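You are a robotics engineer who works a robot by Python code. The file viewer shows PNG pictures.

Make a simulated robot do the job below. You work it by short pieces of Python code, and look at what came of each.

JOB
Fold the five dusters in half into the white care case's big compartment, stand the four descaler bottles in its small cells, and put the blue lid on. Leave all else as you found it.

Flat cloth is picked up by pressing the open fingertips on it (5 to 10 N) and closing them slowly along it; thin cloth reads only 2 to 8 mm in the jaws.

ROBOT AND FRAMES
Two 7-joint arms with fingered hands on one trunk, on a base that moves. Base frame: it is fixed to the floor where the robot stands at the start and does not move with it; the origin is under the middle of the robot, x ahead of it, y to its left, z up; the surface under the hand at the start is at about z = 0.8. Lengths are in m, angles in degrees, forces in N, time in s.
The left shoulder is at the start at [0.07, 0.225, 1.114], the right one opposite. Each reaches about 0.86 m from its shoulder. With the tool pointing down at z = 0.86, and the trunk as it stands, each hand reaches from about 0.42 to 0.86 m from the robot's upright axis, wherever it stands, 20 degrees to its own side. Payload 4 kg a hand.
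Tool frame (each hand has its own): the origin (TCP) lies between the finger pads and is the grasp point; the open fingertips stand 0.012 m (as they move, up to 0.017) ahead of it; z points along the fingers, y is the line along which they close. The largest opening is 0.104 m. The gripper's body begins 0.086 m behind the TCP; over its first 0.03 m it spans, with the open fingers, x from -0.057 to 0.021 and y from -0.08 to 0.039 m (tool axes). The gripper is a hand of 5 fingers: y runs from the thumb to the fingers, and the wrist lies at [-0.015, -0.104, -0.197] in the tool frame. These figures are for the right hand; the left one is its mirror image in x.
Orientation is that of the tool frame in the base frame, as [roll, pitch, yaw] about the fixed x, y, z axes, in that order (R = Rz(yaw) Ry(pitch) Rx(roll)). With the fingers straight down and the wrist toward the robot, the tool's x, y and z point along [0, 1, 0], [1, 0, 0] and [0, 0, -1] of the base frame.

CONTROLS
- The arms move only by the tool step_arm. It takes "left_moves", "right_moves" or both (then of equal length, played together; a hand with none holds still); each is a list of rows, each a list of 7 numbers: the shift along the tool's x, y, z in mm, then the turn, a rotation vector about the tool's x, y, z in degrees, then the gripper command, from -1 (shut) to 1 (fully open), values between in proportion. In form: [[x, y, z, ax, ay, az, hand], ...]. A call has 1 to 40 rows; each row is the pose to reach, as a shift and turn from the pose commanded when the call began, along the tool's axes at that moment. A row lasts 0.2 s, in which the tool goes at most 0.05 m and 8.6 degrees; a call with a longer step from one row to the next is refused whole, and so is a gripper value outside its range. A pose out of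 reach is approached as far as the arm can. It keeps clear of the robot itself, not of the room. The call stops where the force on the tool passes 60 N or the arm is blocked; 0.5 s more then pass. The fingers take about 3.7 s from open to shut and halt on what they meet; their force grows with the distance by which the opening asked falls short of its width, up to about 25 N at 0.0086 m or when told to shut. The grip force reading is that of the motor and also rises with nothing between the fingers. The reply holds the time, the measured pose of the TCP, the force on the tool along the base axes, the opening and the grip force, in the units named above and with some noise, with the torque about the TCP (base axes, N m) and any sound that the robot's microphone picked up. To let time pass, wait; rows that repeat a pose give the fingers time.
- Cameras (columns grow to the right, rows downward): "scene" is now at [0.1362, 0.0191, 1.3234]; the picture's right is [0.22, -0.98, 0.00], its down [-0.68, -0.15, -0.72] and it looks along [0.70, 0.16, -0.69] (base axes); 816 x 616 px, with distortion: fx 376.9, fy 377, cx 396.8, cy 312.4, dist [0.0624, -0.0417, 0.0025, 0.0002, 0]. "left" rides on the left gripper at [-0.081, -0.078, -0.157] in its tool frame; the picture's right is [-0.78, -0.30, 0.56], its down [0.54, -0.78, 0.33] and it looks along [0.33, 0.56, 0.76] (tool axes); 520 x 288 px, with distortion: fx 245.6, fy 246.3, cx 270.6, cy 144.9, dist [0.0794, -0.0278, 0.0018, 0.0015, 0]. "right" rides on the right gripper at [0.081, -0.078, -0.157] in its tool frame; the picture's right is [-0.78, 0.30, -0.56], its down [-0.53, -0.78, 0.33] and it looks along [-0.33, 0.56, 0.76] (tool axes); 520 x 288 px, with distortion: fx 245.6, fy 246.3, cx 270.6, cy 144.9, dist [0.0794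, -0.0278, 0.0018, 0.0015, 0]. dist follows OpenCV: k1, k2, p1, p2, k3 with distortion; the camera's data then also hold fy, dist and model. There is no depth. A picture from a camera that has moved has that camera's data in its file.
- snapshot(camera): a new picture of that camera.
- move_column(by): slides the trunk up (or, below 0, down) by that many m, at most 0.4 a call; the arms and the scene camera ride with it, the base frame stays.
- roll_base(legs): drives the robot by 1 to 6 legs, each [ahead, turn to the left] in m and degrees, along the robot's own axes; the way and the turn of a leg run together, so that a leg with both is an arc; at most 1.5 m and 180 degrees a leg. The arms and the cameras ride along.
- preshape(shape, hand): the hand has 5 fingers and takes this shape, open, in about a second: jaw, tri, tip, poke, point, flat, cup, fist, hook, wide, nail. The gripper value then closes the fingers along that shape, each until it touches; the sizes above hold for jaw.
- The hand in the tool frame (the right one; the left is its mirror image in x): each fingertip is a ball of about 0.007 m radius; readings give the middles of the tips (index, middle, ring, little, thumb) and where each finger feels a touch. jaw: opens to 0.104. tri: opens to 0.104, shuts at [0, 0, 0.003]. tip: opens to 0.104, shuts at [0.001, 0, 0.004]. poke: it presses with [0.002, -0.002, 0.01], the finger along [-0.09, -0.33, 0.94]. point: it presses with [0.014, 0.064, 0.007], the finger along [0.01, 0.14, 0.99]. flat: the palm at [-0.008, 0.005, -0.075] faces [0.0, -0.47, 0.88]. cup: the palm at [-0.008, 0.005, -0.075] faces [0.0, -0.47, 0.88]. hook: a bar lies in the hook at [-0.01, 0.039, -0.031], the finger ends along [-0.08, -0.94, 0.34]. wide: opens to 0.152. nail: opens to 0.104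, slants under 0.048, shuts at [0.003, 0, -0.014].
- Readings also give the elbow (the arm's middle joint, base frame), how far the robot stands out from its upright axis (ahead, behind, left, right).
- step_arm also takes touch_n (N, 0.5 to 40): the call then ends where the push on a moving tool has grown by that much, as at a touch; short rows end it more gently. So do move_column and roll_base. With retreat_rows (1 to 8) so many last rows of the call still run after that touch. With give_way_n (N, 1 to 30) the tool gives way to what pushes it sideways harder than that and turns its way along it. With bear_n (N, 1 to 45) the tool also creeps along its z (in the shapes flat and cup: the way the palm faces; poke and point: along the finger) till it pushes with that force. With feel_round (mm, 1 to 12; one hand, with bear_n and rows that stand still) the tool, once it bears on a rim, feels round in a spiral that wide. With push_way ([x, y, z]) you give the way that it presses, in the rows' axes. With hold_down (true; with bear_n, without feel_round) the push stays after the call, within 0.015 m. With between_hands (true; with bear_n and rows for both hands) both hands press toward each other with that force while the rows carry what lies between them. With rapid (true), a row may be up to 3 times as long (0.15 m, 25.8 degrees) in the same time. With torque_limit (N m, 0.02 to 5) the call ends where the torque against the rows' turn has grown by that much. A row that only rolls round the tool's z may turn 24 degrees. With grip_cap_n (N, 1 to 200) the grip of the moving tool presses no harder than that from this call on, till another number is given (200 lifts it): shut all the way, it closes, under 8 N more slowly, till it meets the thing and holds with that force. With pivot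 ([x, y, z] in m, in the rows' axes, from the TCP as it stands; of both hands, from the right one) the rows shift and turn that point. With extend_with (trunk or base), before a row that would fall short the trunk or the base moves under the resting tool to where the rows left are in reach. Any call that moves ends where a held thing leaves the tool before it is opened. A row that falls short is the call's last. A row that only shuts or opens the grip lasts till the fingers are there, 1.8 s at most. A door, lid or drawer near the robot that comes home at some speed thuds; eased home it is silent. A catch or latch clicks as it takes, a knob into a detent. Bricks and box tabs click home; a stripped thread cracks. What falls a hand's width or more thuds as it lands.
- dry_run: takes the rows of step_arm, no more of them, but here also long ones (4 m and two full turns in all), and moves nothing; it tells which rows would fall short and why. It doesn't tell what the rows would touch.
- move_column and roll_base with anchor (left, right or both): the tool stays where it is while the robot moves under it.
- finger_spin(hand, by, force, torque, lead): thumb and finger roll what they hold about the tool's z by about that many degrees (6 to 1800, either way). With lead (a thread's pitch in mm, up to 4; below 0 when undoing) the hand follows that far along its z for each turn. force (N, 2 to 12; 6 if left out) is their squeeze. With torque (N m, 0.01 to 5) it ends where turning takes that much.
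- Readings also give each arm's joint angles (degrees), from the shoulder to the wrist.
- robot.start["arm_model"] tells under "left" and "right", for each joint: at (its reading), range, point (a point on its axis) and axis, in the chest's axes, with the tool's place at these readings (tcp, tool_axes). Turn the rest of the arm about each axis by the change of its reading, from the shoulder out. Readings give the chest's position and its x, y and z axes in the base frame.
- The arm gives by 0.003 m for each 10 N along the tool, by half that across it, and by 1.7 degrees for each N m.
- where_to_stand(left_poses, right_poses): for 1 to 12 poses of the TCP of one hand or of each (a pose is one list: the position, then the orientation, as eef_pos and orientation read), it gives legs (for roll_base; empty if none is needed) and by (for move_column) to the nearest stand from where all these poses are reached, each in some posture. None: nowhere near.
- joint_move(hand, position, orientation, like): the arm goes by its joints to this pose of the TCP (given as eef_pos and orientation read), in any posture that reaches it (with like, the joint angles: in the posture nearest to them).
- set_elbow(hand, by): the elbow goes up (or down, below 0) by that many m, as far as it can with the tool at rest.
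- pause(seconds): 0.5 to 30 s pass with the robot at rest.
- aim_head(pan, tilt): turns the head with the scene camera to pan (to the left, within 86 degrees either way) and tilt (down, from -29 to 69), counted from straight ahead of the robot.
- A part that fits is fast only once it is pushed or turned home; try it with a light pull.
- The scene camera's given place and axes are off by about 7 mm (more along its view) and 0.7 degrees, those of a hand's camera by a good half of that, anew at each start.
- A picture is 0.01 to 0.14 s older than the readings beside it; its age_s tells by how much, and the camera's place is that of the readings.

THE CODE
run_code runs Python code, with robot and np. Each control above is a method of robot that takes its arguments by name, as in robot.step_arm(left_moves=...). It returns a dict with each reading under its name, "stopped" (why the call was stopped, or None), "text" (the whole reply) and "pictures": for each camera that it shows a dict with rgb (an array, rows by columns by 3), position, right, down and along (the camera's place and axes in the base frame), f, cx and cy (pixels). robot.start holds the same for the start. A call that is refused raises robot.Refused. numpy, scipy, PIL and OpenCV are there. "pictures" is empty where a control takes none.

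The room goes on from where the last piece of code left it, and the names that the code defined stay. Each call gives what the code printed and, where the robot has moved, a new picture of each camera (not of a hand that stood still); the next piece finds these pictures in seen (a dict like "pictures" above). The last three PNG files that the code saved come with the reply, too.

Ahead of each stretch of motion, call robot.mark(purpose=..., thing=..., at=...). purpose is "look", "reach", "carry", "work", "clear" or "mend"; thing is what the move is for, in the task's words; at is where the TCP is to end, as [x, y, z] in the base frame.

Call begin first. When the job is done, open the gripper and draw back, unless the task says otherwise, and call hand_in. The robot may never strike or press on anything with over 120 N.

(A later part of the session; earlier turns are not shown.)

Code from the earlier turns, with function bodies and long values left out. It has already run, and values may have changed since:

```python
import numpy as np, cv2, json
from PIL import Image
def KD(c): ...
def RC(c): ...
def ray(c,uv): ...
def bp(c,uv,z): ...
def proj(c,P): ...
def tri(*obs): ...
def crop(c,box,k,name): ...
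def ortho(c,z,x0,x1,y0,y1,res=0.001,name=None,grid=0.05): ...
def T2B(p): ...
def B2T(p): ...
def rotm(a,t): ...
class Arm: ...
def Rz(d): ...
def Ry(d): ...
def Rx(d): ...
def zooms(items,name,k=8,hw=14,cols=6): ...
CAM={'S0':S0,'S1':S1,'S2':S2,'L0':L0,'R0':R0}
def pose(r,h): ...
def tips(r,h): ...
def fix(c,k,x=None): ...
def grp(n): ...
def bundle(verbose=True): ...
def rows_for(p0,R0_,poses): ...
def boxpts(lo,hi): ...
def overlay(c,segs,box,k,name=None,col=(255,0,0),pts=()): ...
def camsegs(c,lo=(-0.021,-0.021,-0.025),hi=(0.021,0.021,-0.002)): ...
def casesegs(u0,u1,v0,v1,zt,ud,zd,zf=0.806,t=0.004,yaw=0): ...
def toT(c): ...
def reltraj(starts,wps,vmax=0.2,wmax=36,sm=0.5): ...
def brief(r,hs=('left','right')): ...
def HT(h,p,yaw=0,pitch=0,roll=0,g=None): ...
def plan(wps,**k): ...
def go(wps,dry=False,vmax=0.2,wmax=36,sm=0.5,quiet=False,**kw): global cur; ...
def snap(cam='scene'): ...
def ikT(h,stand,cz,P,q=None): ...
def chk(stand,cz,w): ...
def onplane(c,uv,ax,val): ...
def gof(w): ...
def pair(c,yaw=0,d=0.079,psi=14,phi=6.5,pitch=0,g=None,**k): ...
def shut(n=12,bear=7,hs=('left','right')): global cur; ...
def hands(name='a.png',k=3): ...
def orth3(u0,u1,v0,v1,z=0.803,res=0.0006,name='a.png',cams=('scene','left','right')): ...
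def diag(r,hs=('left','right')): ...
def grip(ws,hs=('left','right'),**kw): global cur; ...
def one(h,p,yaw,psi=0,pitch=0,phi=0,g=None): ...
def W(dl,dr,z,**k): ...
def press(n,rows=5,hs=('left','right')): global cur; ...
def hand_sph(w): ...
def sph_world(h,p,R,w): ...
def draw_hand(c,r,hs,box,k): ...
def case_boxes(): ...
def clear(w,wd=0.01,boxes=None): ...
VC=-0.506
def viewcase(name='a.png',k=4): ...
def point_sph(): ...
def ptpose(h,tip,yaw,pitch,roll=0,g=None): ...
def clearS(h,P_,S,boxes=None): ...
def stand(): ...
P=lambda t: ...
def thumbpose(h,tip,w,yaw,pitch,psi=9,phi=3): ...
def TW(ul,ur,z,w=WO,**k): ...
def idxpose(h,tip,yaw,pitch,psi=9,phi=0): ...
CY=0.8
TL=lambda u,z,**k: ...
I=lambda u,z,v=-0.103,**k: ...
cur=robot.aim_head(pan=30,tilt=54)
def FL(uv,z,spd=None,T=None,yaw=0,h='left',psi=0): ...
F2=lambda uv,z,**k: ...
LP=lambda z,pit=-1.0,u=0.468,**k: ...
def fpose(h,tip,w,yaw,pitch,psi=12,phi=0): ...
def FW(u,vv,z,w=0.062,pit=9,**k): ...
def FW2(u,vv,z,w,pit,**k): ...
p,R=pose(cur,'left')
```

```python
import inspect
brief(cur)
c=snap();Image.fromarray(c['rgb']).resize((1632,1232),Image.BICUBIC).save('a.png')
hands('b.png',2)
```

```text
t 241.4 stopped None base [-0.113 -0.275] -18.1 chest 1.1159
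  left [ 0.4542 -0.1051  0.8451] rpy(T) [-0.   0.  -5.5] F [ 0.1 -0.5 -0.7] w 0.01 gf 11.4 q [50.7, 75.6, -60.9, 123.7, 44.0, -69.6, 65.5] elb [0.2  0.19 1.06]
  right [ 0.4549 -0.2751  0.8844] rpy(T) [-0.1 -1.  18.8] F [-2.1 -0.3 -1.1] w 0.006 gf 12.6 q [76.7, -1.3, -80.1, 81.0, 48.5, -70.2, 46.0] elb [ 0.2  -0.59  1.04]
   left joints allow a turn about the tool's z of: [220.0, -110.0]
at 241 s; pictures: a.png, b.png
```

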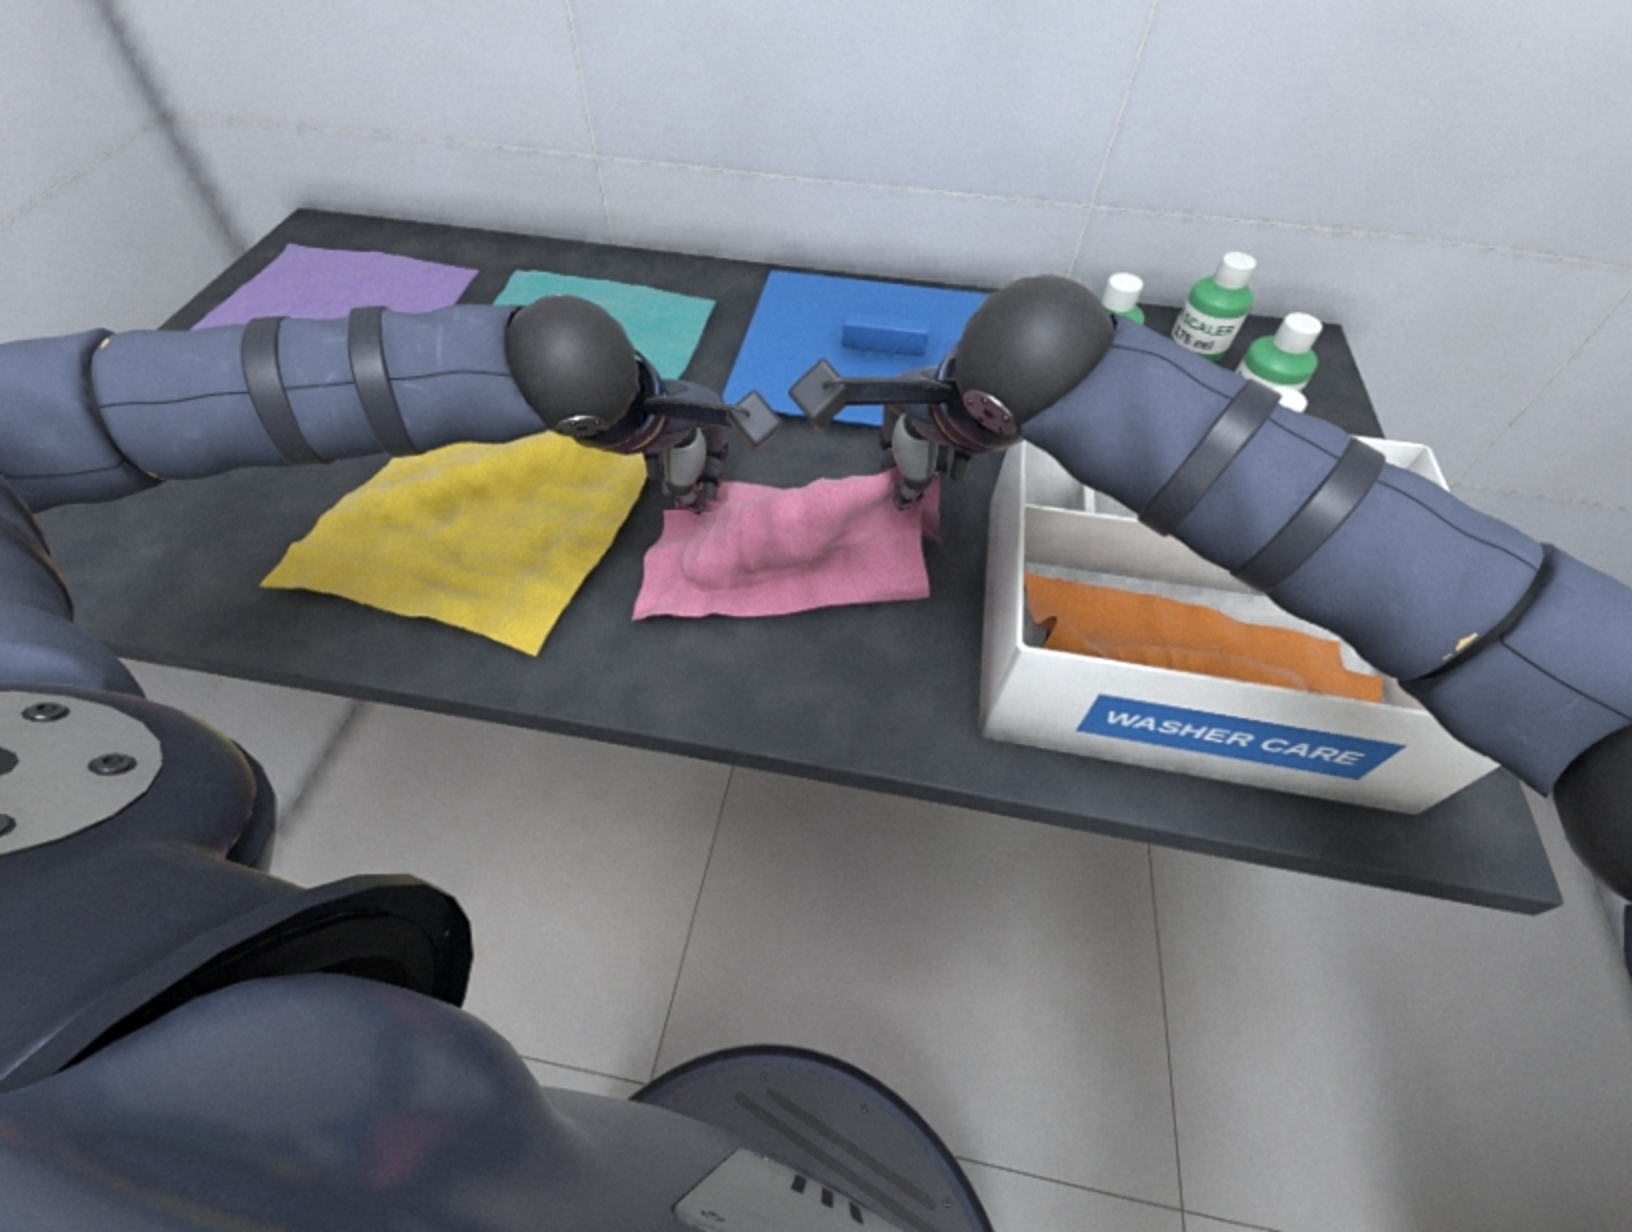

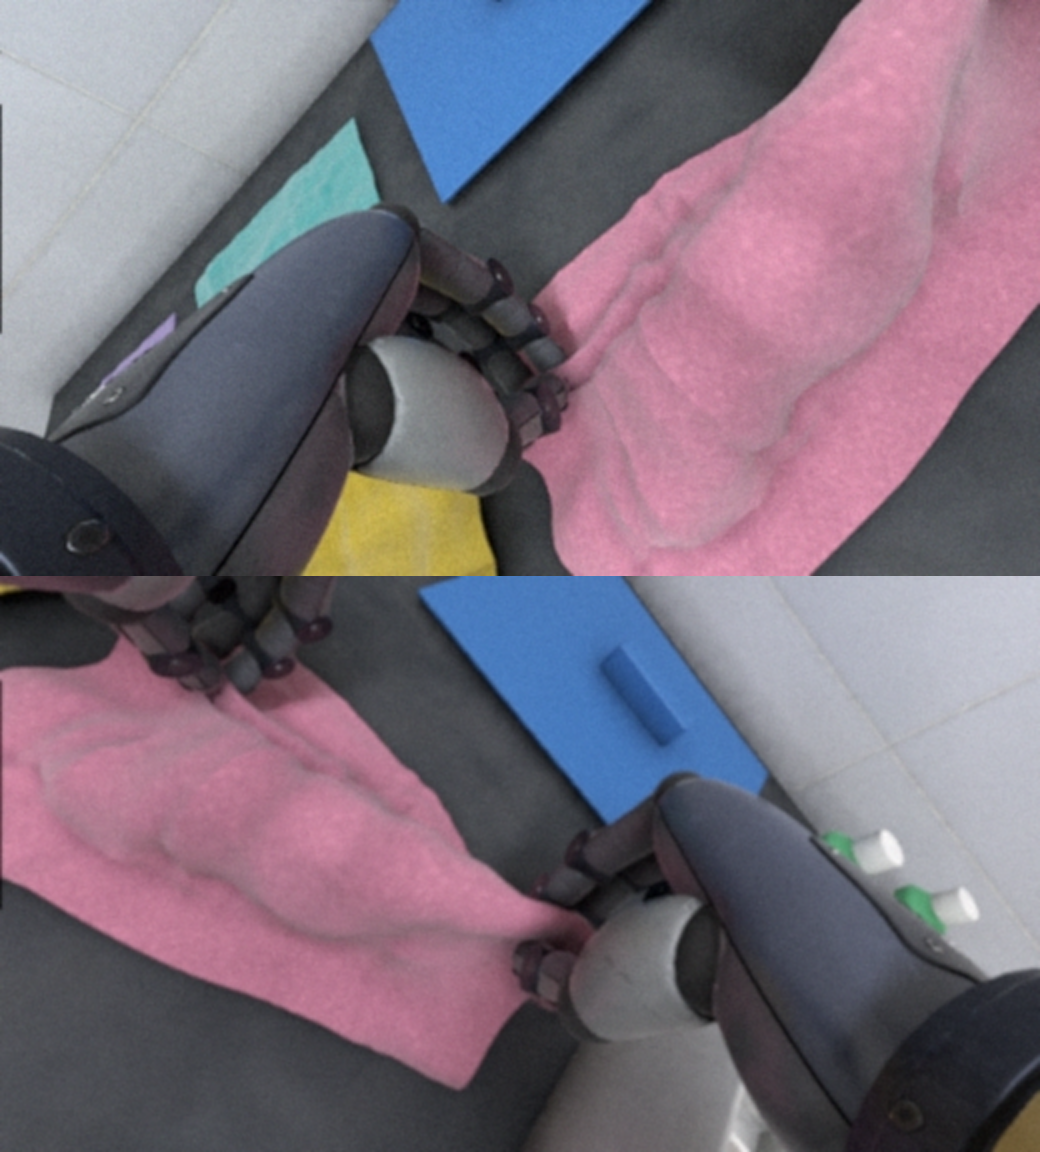

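```python
w1={'left':one('left',(0.455,-0.100,0.875),0,psi=19,phi=-1),'right':one('right',(0.455,-0.277,0.90),0,psi=20,pitch=-1,phi=-1),'v':0.05}
w2=pair((0.455,-0.188,0.95),d=0.089,psi=23,phi=-4,v=0.08)
w3=pair((0.455,-0.188,1.04),d=0.090,psi=25,phi=-8,v=0.10)
for w in (w1,w2,w3): print(clear(w))
tr=go([w1,w2,w3],dry=True,sm=.4)
for i in range(len(tr['left'])):
    print(i,clear({h:tr[h][i] for h in tr})['hands'],end='; ')
```

```text
{'near': 117, 'far': 61, 'R': 323, 'L': 33, 'div': 50, 'floor': 103, 'hands': 30}
{'near': 132, 'far': 83, 'R': 334, 'L': 54, 'div': 93, 'floor': 150, 'hands': 26}
{'near': 181, 'far': 149, 'R': 358, 'L': 131, 'div': 176, 'floor': 235, 'hands': 16}
15 rows; every row is in reach
left fingertips at the last pose, as now bent (base frame): [[0.472, 0.058, 1.036], [0.473, 0.073, 1.039], [0.471, 0.089, 1.043], [0.474, 0.102, 1.058], [0.459, 0.062, 1.04]]
right fingertips at the last pose, as now bent (base frame): [[0.526, -0.094, 1.036], [0.536, -0.107, 1.04], [0.545, -0.12, 1.044], [0.556, -0.128, 1.058], [0.52, -0.106, 1.039]]
0 15; 1 16; 2 21; 3 27; 4 29; 5 28; 6 27; 7 26; 8 25; 9 24; 10 22; 11 20; 12 18; 13 17; 14 16;
at 241 s; pictures: scene
```

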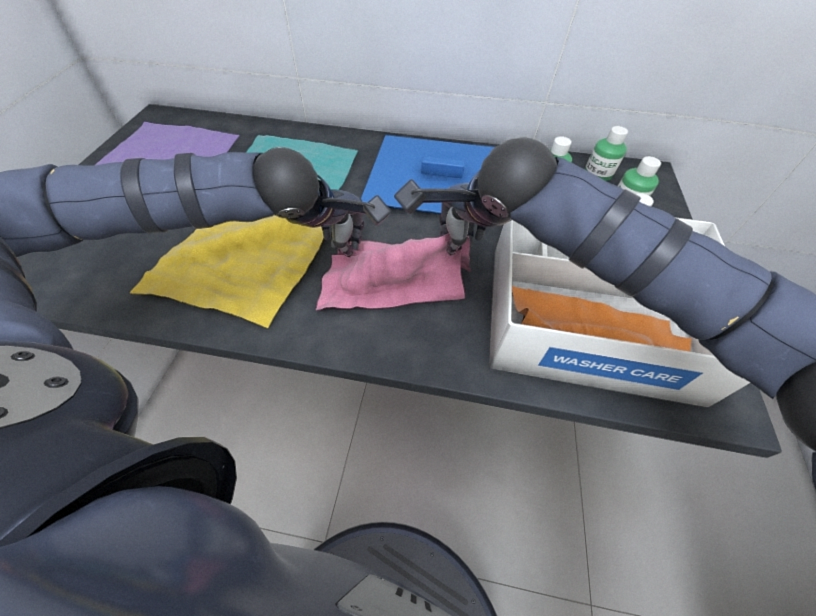

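```python
robot.mark(purpose='carry',thing='pink duster',at=list(map(float,T2B((0.455,-0.188,1.04)))))
go([w1,w2,w3],sm=.4)
c=snap();Image.fromarray(c['rgb']).resize((1632,1232),Image.BICUBIC).save('a.png')
hands('b.png',2)
```

```text
t 244.8 stopped None base [-0.113 -0.275] -18.1 chest 1.1151
  left [ 0.4558 -0.098   1.0403] rpy(T) [  8.2   0.3 -24.8] F [ 0.4  0.2 -0.1] w 0.0068 gf 12.6 q [74.4, 73.0, -47.4, 119.7, 71.8, -90.6, 31.2] elb [0.22 0.18 1.1 ]
  right [ 0.4547 -0.2773  1.0398] rpy(T) [-8.3  0.2 25. ] F [-0.7 -0.2 -1.3] w 0.006 gf 12.1 q [103.6, -3.5, -84.9, 76.0, 73.6, -72.5, 37.7] elb [ 0.2  -0.57  1.19]
   left joints allow a turn about the tool's z of: [190.0, -140.0] | right joints allow a turn about the tool's z of: [60.0, -70.0]
at 246 s; pictures: scene, right, left, a.png, b.png
```

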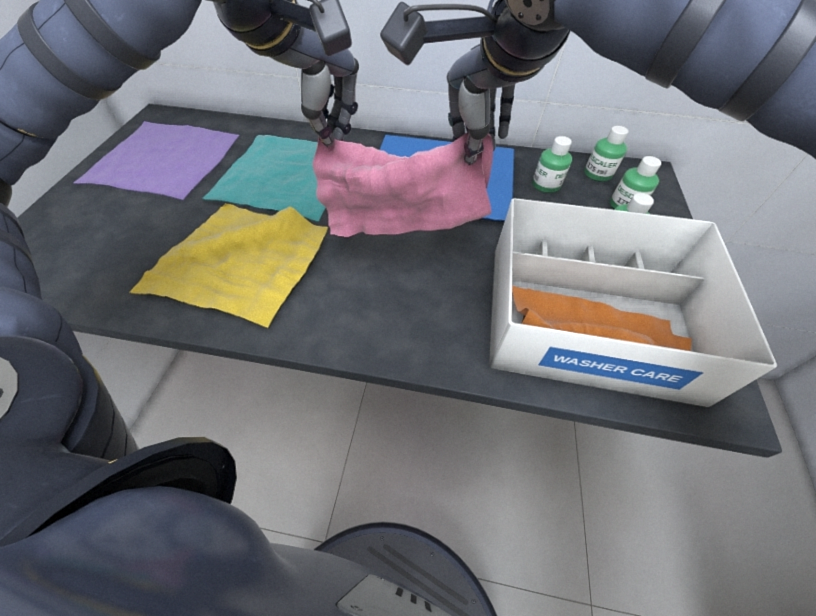

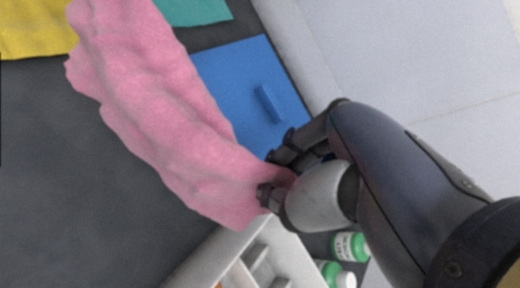

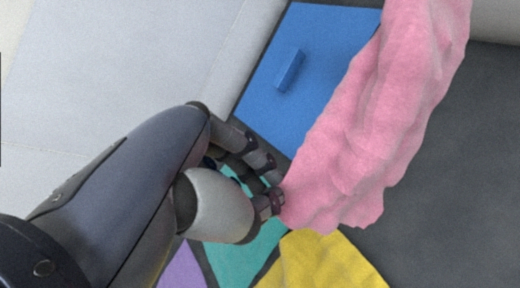

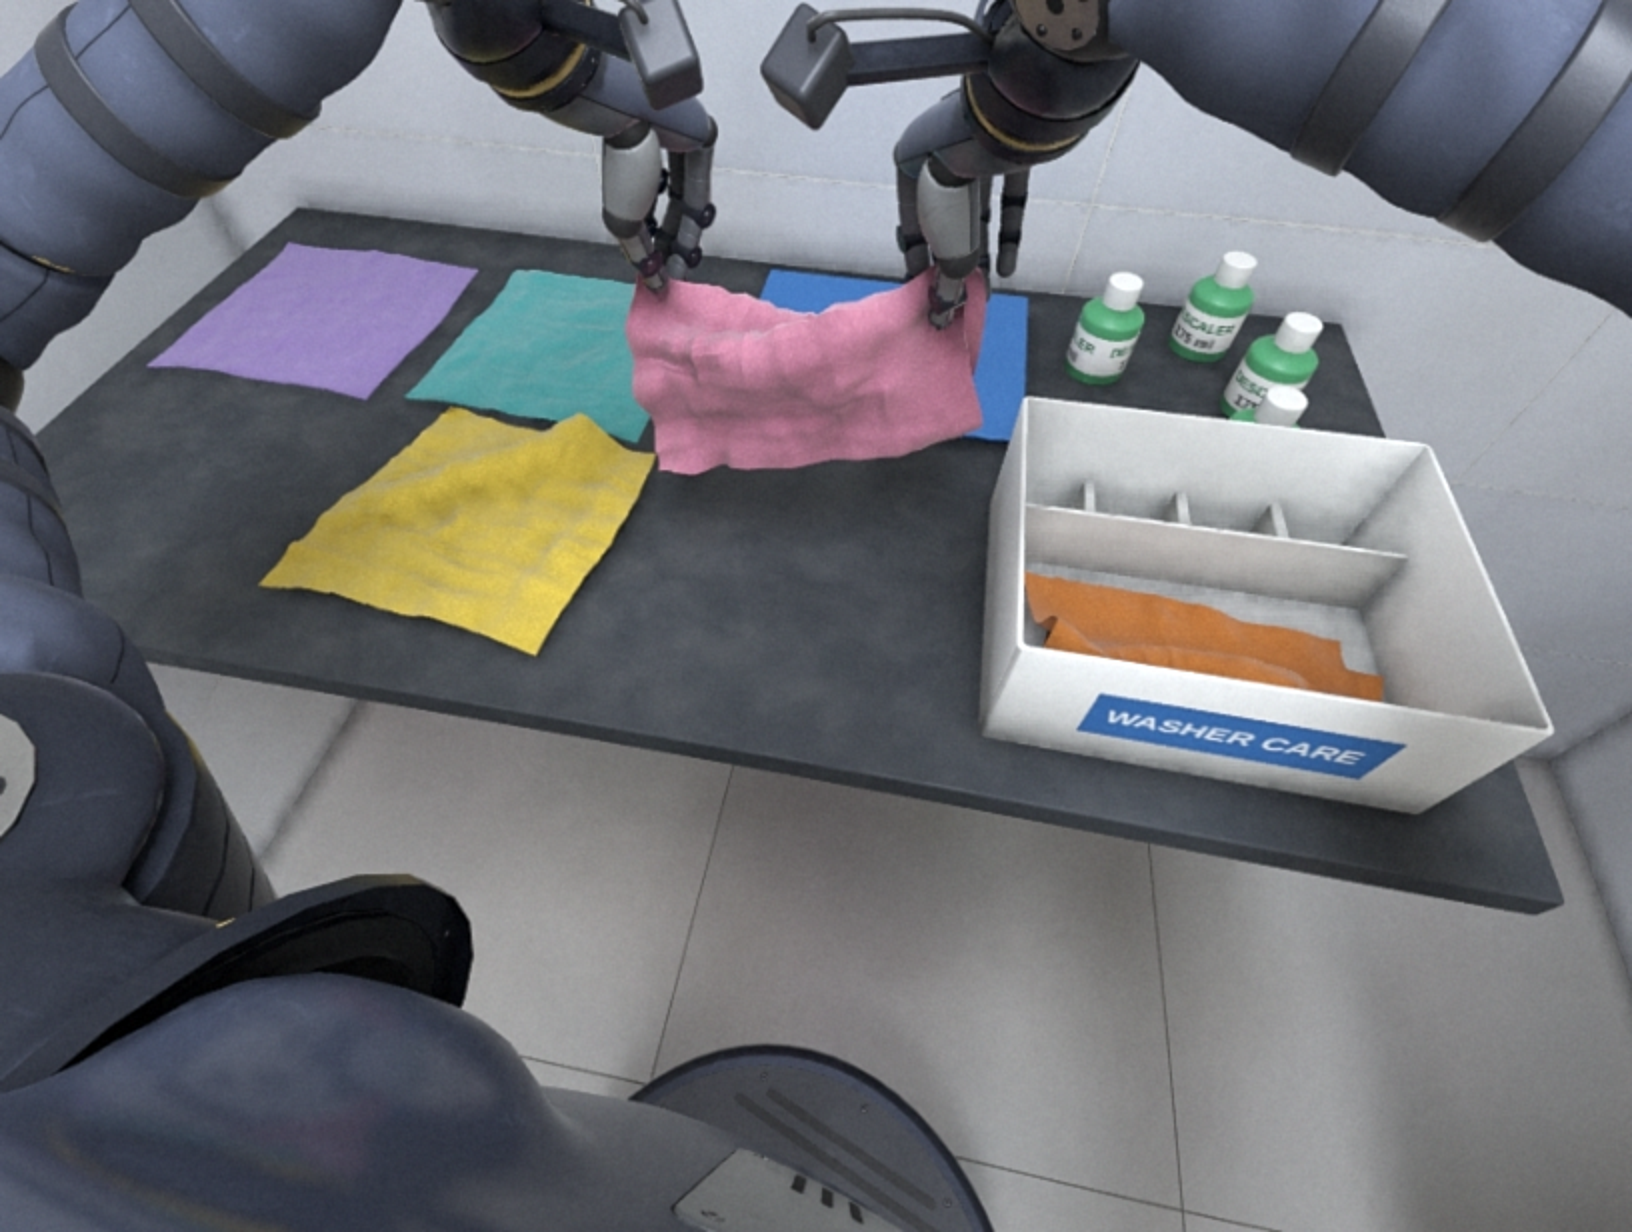

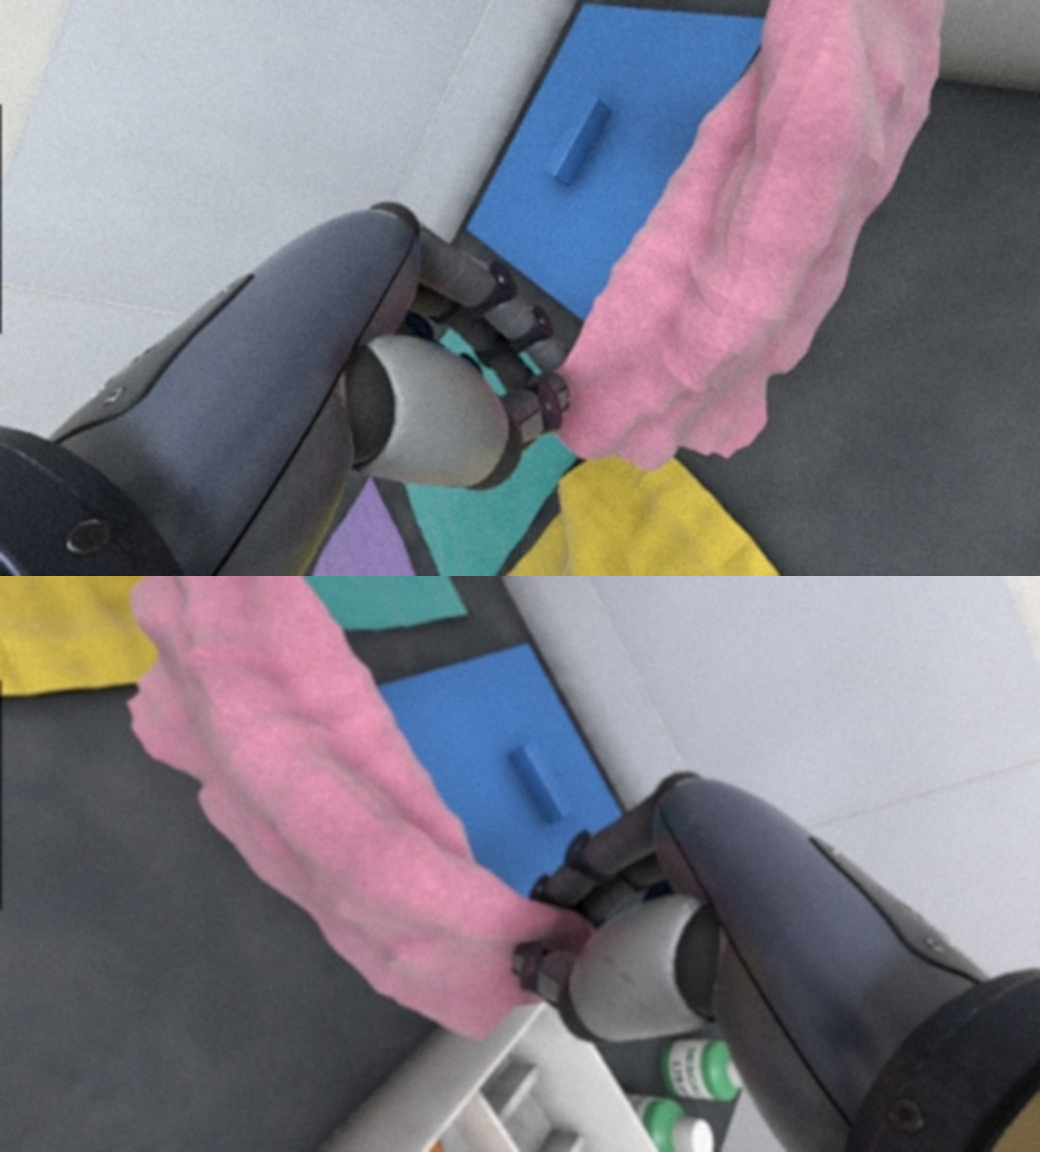

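```python
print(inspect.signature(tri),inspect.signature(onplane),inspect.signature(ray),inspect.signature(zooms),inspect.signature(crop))
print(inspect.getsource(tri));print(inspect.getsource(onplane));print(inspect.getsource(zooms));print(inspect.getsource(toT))
S=toT(snap('scene'));L=toT(snap('left'));R_=toT(snap('right'))
a=overlay(S,[],(300,120,520,260),7)
Image.fromarray(a).save('a.png')
b=overlay(L,[],(250,0,520,288),4);d=overlay(R_,[],(30,0,330,288),4)
Image.fromarray(np.hstack([b,d])).save('b.png')
```

```text
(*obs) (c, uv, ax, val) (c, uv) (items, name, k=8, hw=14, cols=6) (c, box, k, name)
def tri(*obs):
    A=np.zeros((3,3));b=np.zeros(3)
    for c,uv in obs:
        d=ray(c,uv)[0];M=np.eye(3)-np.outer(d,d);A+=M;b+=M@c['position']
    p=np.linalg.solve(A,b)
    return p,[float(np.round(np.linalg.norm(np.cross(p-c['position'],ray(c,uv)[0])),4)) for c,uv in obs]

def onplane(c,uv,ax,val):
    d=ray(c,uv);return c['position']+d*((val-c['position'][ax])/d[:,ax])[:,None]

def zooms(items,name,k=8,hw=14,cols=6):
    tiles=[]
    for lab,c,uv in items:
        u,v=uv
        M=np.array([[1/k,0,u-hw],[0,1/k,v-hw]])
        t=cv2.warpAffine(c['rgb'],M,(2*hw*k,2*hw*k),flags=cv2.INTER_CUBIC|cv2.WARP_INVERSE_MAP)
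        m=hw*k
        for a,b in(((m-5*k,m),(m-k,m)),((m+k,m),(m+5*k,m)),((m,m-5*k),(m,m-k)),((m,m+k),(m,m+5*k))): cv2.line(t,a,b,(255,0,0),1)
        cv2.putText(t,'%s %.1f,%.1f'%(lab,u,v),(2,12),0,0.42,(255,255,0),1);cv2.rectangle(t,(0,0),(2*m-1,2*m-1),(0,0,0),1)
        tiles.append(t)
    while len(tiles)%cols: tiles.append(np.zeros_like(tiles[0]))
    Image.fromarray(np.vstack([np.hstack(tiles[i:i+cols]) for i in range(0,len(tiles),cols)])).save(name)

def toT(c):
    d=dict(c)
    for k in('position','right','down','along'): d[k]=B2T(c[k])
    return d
at 246 s; pictures: a.png
```

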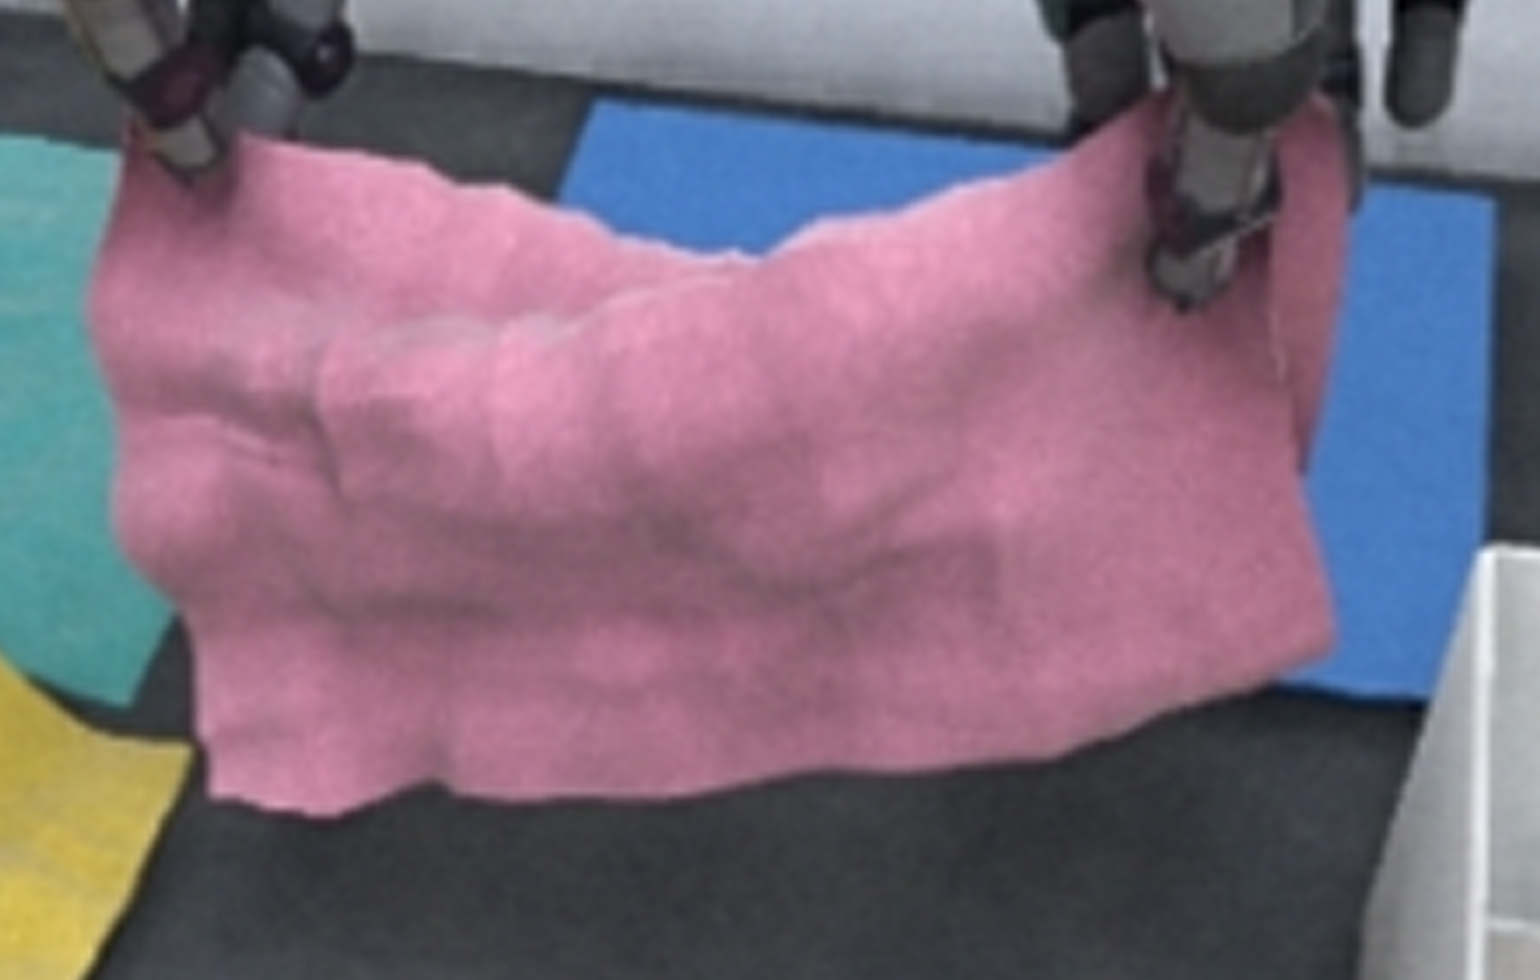

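```python
print(tri((S,(330,233.9)),(R_,(65,64.5))))
print(tri((S,(330,233.9)),(L,(377,225))))
print(tri((S,(330,233.9)),(L,(365,228))))
print(tri((S,(490.7,212.9)),(R_,(242.5,231))))
for u in (0.42,0.44,0.46): print(onplane(S,[(330,233.9),(490.7,212.9),(313,166),(318,137),(490,133)],0,u))
Image.fromarray(np.hstack([overlay(L,[],(250,0,520,288),3),overlay(R_,[],(30,0,330,288),3)])).save('c.png')
```

```text
(array([ 0.4354, -0.0863,  0.8928]), [0.002, 0.002])
(array([ 0.4189, -0.0968,  0.9106]), [0.0046, 0.0046])
(array([ 0.4318, -0.0867,  0.8971]), [0.0006, 0.0006])
(array([ 0.461 , -0.3211,  0.9559]), [0.0021, 0.0021])
[[ 0.42   -0.0914  0.9086]
 [ 0.42   -0.3152  0.9864]
 [ 0.42   -0.085   1.0204]
 [ 0.42   -0.0983  1.0597]
 [ 0.42   -0.2928  1.0875]]
[[ 0.44   -0.0824  0.889 ]
 [ 0.44   -0.3173  0.9707]
 [ 0.44   -0.0757  1.0064]
 [ 0.44   -0.0897  1.0477]
 [ 0.44   -0.2938  1.0768]]
[[ 0.46   -0.0734  0.8695]
 [ 0.46   -0.3195  0.955 ]
 [ 0.46   -0.0664  0.9924]
 [ 0.46   -0.0811  1.0357]
 [ 0.46   -0.2948  1.0662]]
at 246 s; pictures: c.png
```

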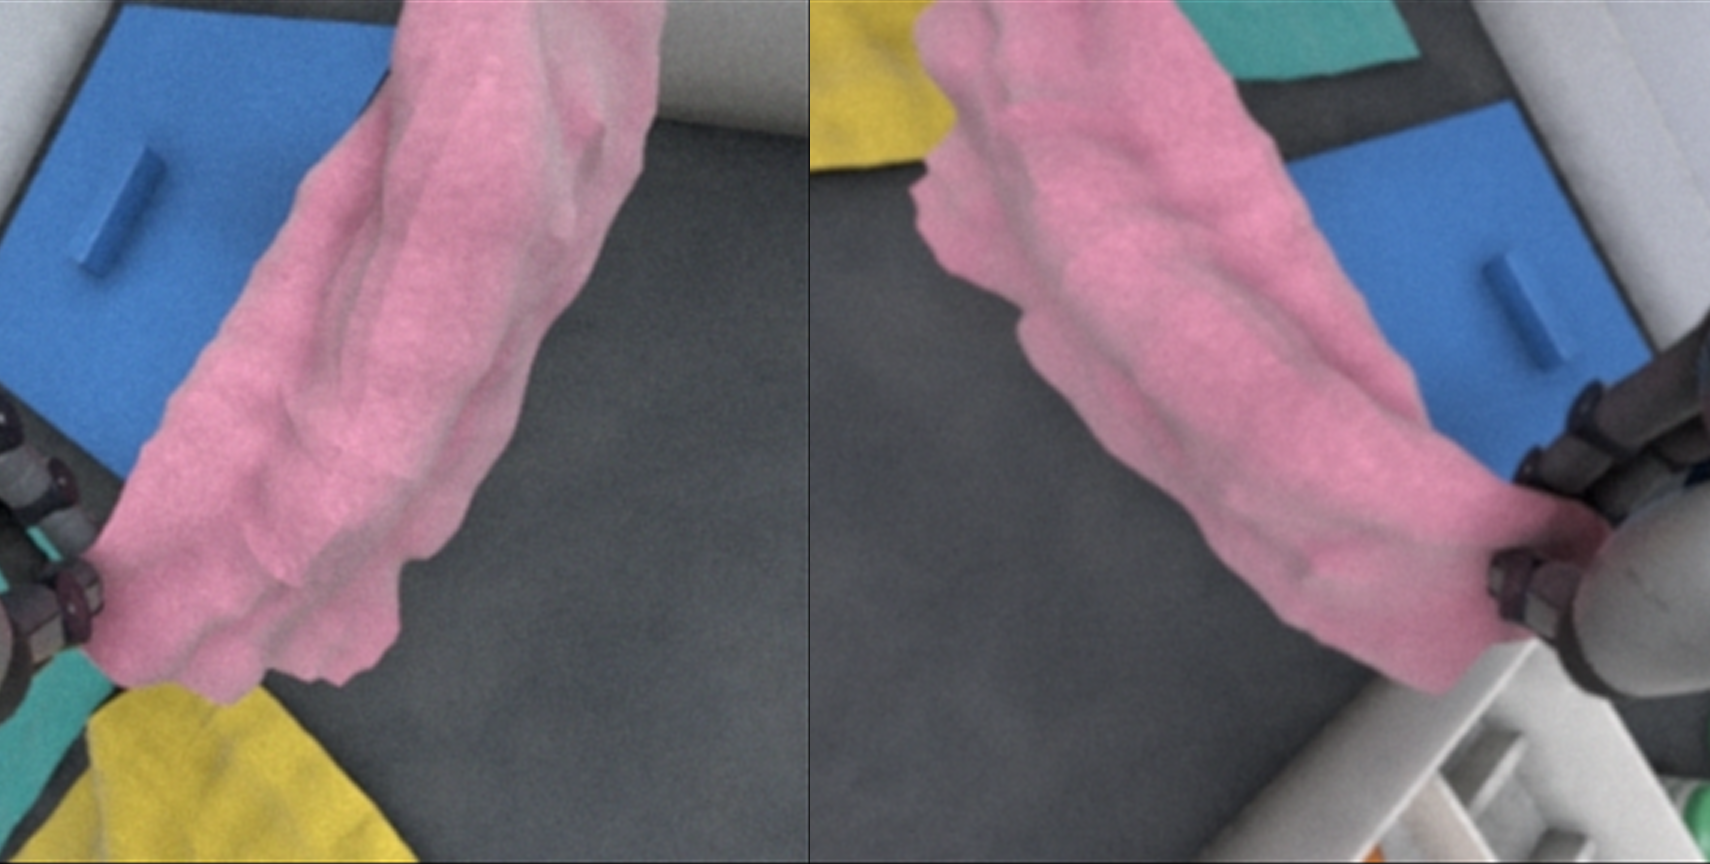

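```python
print(tri((S,(362.9,232.1)),(L,(383.3,188.3)),(R_,(100.7,103.3))))
def lr(pl,pr,pitch=0,psi=27,phi=-11,g=None,**k):
    pt=pitch if np.ndim(pitch) else (pitch,pitch)
    return dict(left=one('left',pl,0,psi=psi,phi=phi,pitch=pt[0],g=g),right=one('right',pr,0,psi=psi,phi=phi,pitch=pt[1],g=g),**k)
vl,vr=-0.411,-0.597
W0=lr((0.455,-0.14,1.09),(0.455,-0.324,1.07),psi=26,phi=-9)
W1=lr((0.46,vl+0.03,1.085),(0.455,vr+0.03,1.065))
W2=lr((0.47,vl,1.04),(0.46,vr,1.025))
WA=lr((0.483,vl,0.968),(0.467,vr,0.955))
WB=lr((0.425,vl,0.918),(0.45,vr,0.915),pitch=-3)
WC=lr((0.462,vl,0.905),(0.462,vr,0.90),pitch=-4)
WD=lr((0.428,vl,0.868),(0.422,vr,0.870),pitch=-8)
WE=lr((0.398,vl,0.845),(0.388,vr,0.85),pitch=-12)
for w in (W0,W1,W2,WA,WB,WC,WD,WE): print(clear(w))
print(clear(WE,0.038))
tr=go([W0,W1,W2,WA],dry=True,sm=.5)
print([clear({h:tr[h][i] for h in tr})['hands'] for i in range(len(tr['left']))])
print([tuple(np.round(B2T(tr['left'][i][0]),3)) for i in range(len(tr['left']))])
```

```text
(array([ 0.437 , -0.137 ,  0.9055]), [0.0008, 0.0013, 0.0007])
{'near': 193, 'far': 165, 'R': 331, 'L': 143, 'div': 194, 'floor': 255, 'hands': 25}
{'near': 188, 'far': 159, 'R': 156, 'L': 157, 'div': 185, 'floor': 248, 'hands': 23}
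{'near': 161, 'far': 122, 'R': 107, 'L': 119, 'div': 144, 'floor': 208, 'hands': 22}
{'near': 128, 'far': 63, 'R': 47, 'L': 56, 'div': 74, 'floor': 138, 'hands': 23}
{'near': 73, 'far': 56, 'R': 20, 'L': 18, 'div': 40, 'floor': 98, 'hands': 23}
{'near': 100, 'far': 40, 'R': 14, 'L': 12, 'div': 22, 'floor': 83, 'hands': 18}
{'near': 51, 'far': 68, 'R': 14, 'L': 10, 'div': 20, 'floor': 51, 'hands': 18}
{'near': 10, 'far': 102, 'R': 14, 'L': 10, 'div': 40, 'floor': 27, 'hands': 19}
{'near': 10, 'far': 98, 'R': 21, 'L': 17, 'div': 33, 'floor': 24, 'hands': 19}
14 rows; every row is in reach
left fingertips at the last pose, as now bent (base frame): [[0.603, -0.229, 0.964], [0.604, -0.212, 0.968], [0.603, -0.196, 0.973], [0.605, -0.184, 0.988], [0.59, -0.224, 0.968]]
right fingertips at the last pose, as now bent (base frame): [[0.648, -0.39, 0.95], [0.658, -0.402, 0.955], [0.667, -0.414, 0.96], [0.678, -0.422, 0.975], [0.642, -0.402, 0.954]]
[14, 18, 22, 25, 24, 24, 24, 23, 23, 22, 22, 22, 23, 23]
[(np.float64(0.456), np.float64(-0.103), np.float64(1.047)), (np.float64(0.455), np.float64(-0.118), np.float64(1.063)), (np.float64(0.455), np.float64(-0.145), np.float64(1.081)), (np.float64(0.456), np.float64(-0.179), np.float64(1.089)), (np.float64(0.457), np.float64(-0.217), np.float64(1.088)), (np.float64(0.457), np.float64(-0.254), np.float64(1.088)), (np.float64(0.458), np.float64(-0.292), np.float64(1.087)), (np.float64(0.459), np.float64(-0.329), np.float64(1.086)), (np.float64(0.461), np.float64(-0.364), np.float64(1.08)), (np.float64(0.465), np.float64(-0.392), np.float64(1.063)), (np.float64(0.471), np.float64(-0.406), np.float64(1.032)), (np.float64(0.478), np.float64(-0.411), np.float64(0.998)), (np.float64(0.482), np.float64(-0.411), np.float64(0.976)), (np.float64(0.483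), np.float64(-0.411), np.float64(0.968))]
at 246 s; pictures: scene
```

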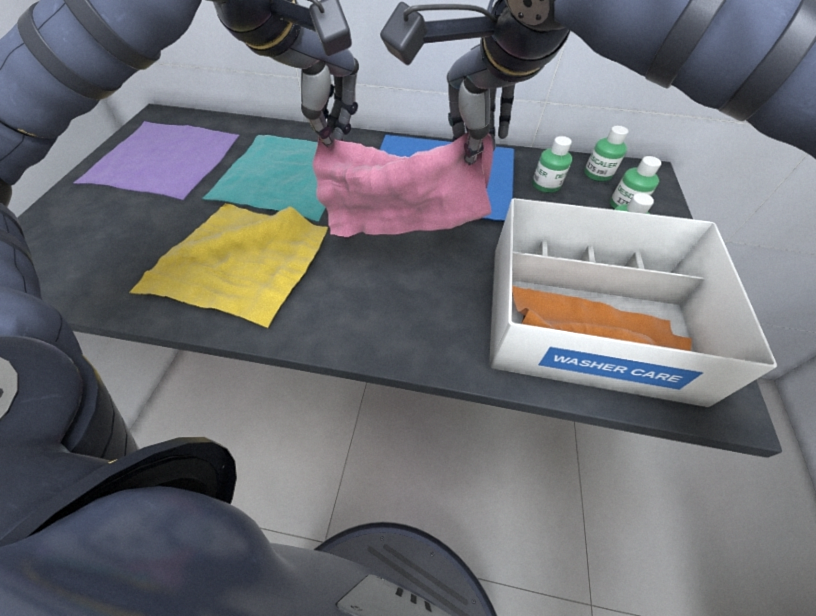

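```python
robot.mark(purpose='carry',thing='pink duster',at=list(map(float,T2B((0.39,VC,0.85)))))
W2['v']=0.12;WA['v']=0.08
go([W0,W1,W2,WA],sm=.5,vmax=0.16)
viewcase('a.png',4);hands('b.png',2)
```

```text
t 249.8 stopped None base [-0.113 -0.275] -18.1 chest 1.1137
  left [ 0.4817 -0.4124  0.9684] rpy(T) [ 10.6  -0.2 -27. ] F [-2.4  2.1 -0.9] w 0.0068 gf 12.1 q [86.1, 22.0, -76.0, 93.5, 50.0, -91.2, 53.7] elb [ 0.35 -0.08  1.1 ]
  right [ 0.4682 -0.5972  0.9545] rpy(T) [-11.2  -0.4  27. ] F [-1.5  0.   0.3] w 0.006 gf 12.3 q [91.0, 36.2, -85.0, 85.9, 76.6, -59.1, 4.0] elb [ 0.09 -0.77  1.12]
   left joints allow a turn about the tool's z of: [130.0, -110.0] | right joints allow a turn about the tool's z of: [160.0, -80.0]
at 250 s; pictures: scene, right, left, a.png, b.png
```

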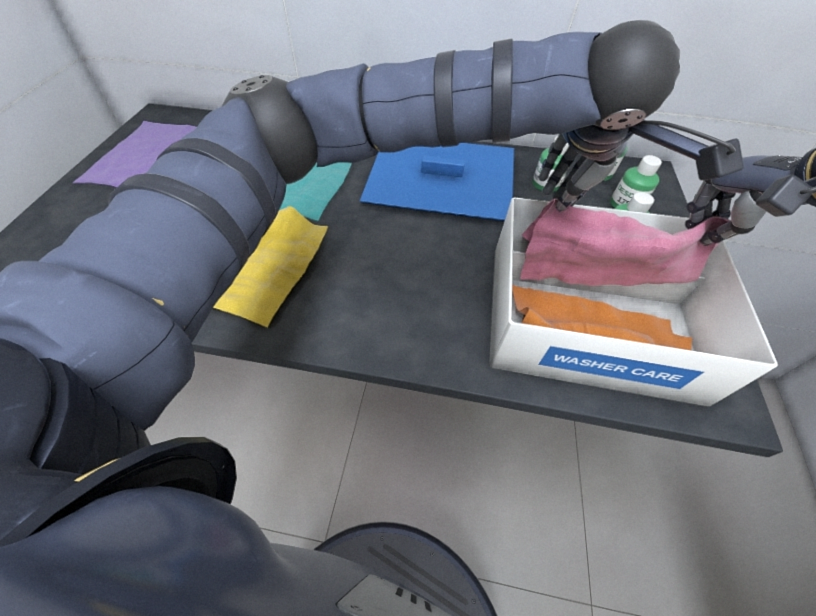

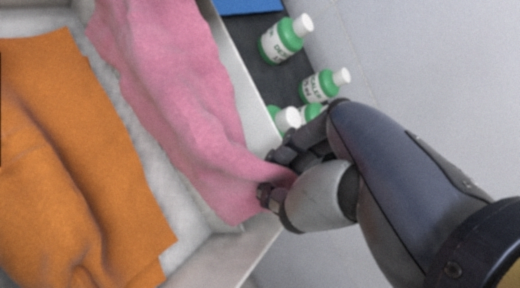

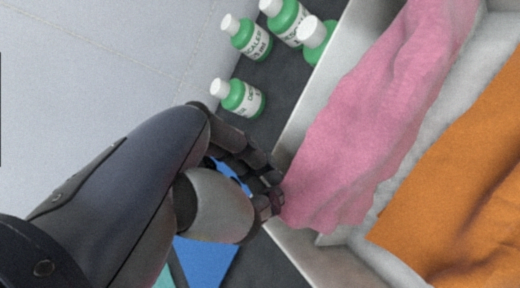

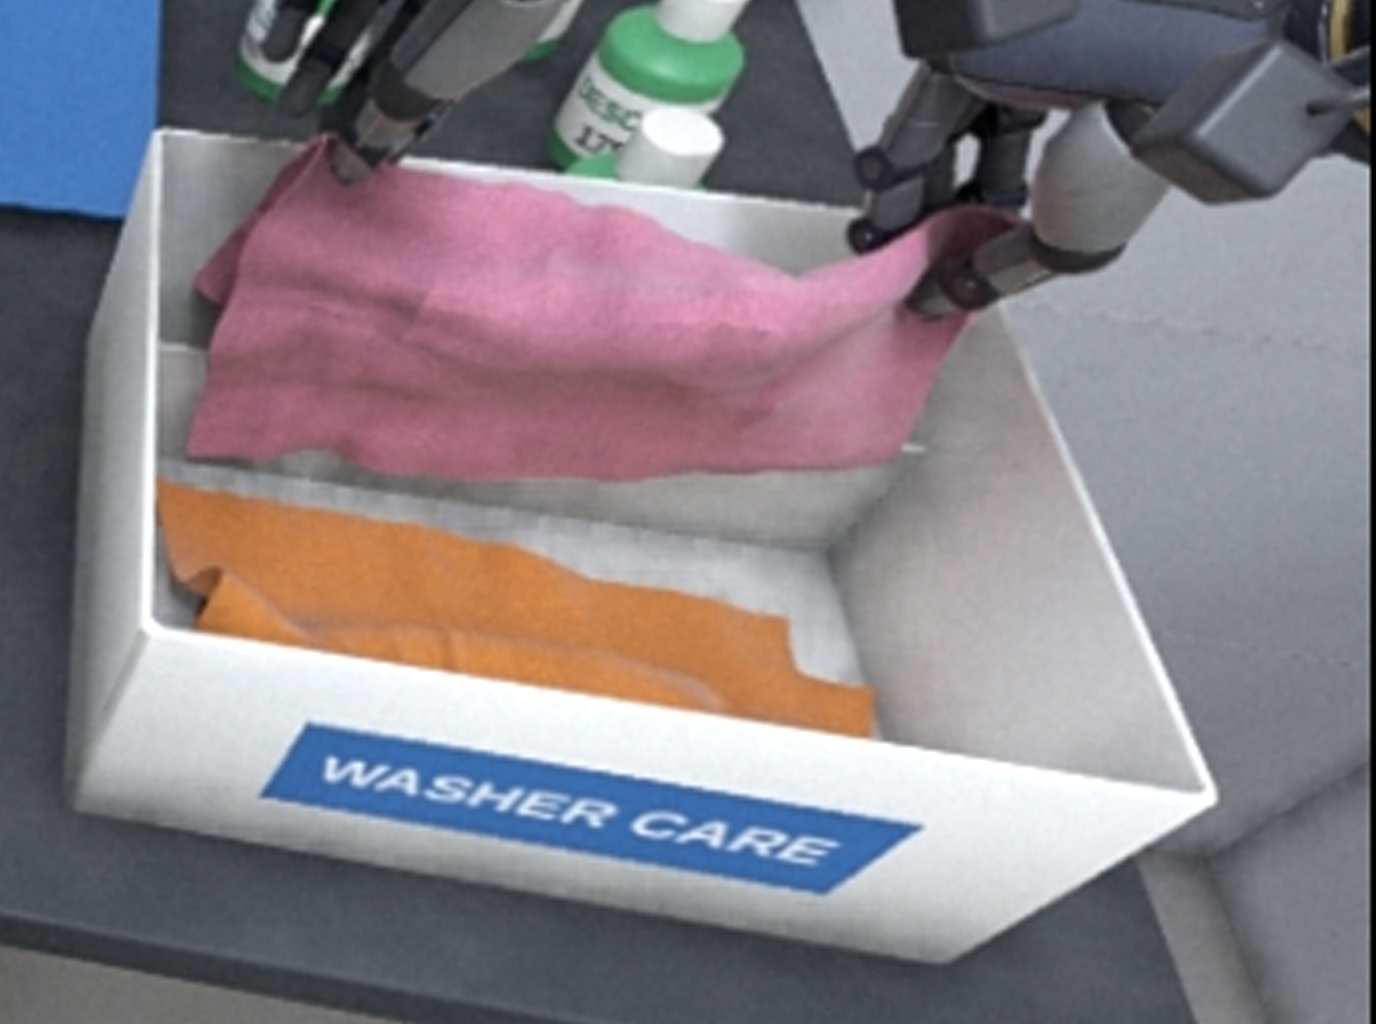

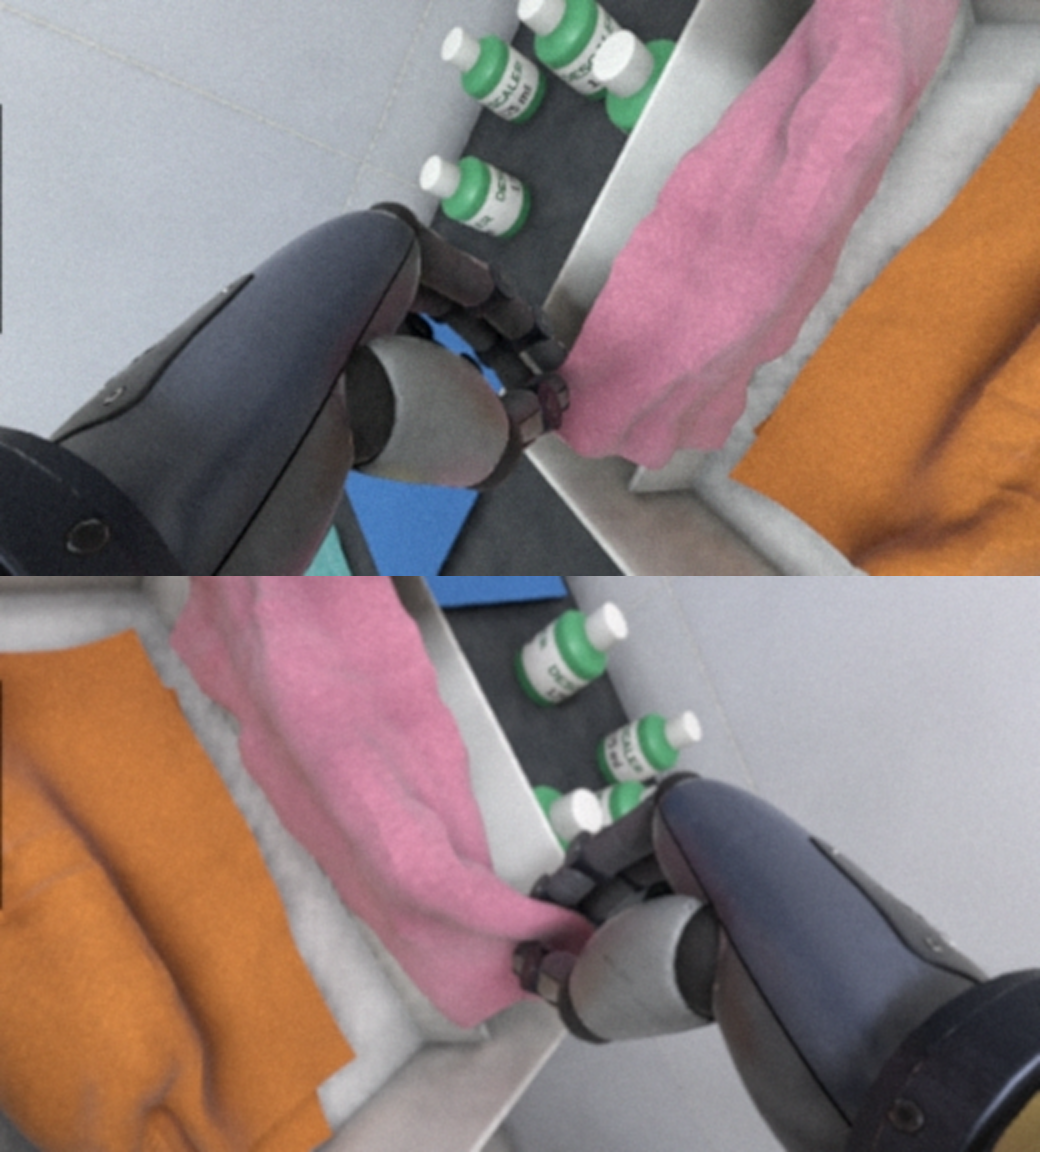

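```python
CAM['S20'],CAM['L20'],CAM['R20']=[seen[k] for k in('scene','left','right')]
WB0=lr((0.465,vl,0.945),(0.462,vr,0.94),pitch=-1,v=0.06)
WB=lr((0.415,vl,0.915),(0.44,vr,0.915),pitch=-3,v=0.06)
WB2=lr((0.415,vl,0.90),(0.44,vr,0.905),pitch=-3,v=0.05)
for w in (WB0,WB,WB2): print(clear(w))
go([WB0,WB,WB2],sm=.3)
viewcase('a.png',4);hands('b.png',2)
```

```text
{'near': 117, 'far': 57, 'R': 37, 'L': 38, 'div': 60, 'floor': 123, 'hands': 18}
{'near': 63, 'far': 65, 'R': 20, 'L': 16, 'div': 45, 'floor': 98, 'hands': 24}
{'near': 57, 'far': 61, 'R': 15, 'L': 10, 'div': 36, 'floor': 83, 'hands': 25}
t 252.6 stopped None base [-0.113 -0.275] -18.1 chest 1.1165
  left [ 0.4153 -0.4103  0.8998] rpy(T) [ 12.9  -2.6 -27. ] F [-1.6  0.5  0.1] w 0.0068 gf 12.2 q [79.1, 22.2, -82.5, 107.5, 39.8, -95.3, 66.9] elb [ 0.35 -0.08  1.06]
  right [ 0.4397 -0.597   0.9057] rpy(T) [-12.   -2.7  27.1] F [-0.7  0.1 -0.5] w 0.006 gf 12.3 q [85.1, 42.0, -86.6, 95.7, 67.7, -53.1, 10.7] elb [ 0.06 -0.79  1.1 ]
   left joints allow a turn about the tool's z of: [210.0, -100.0] | right joints allow a turn about the tool's z of: [170.0, -150.0]
at 253 s; pictures: scene, right, left, a.png, b.png
```

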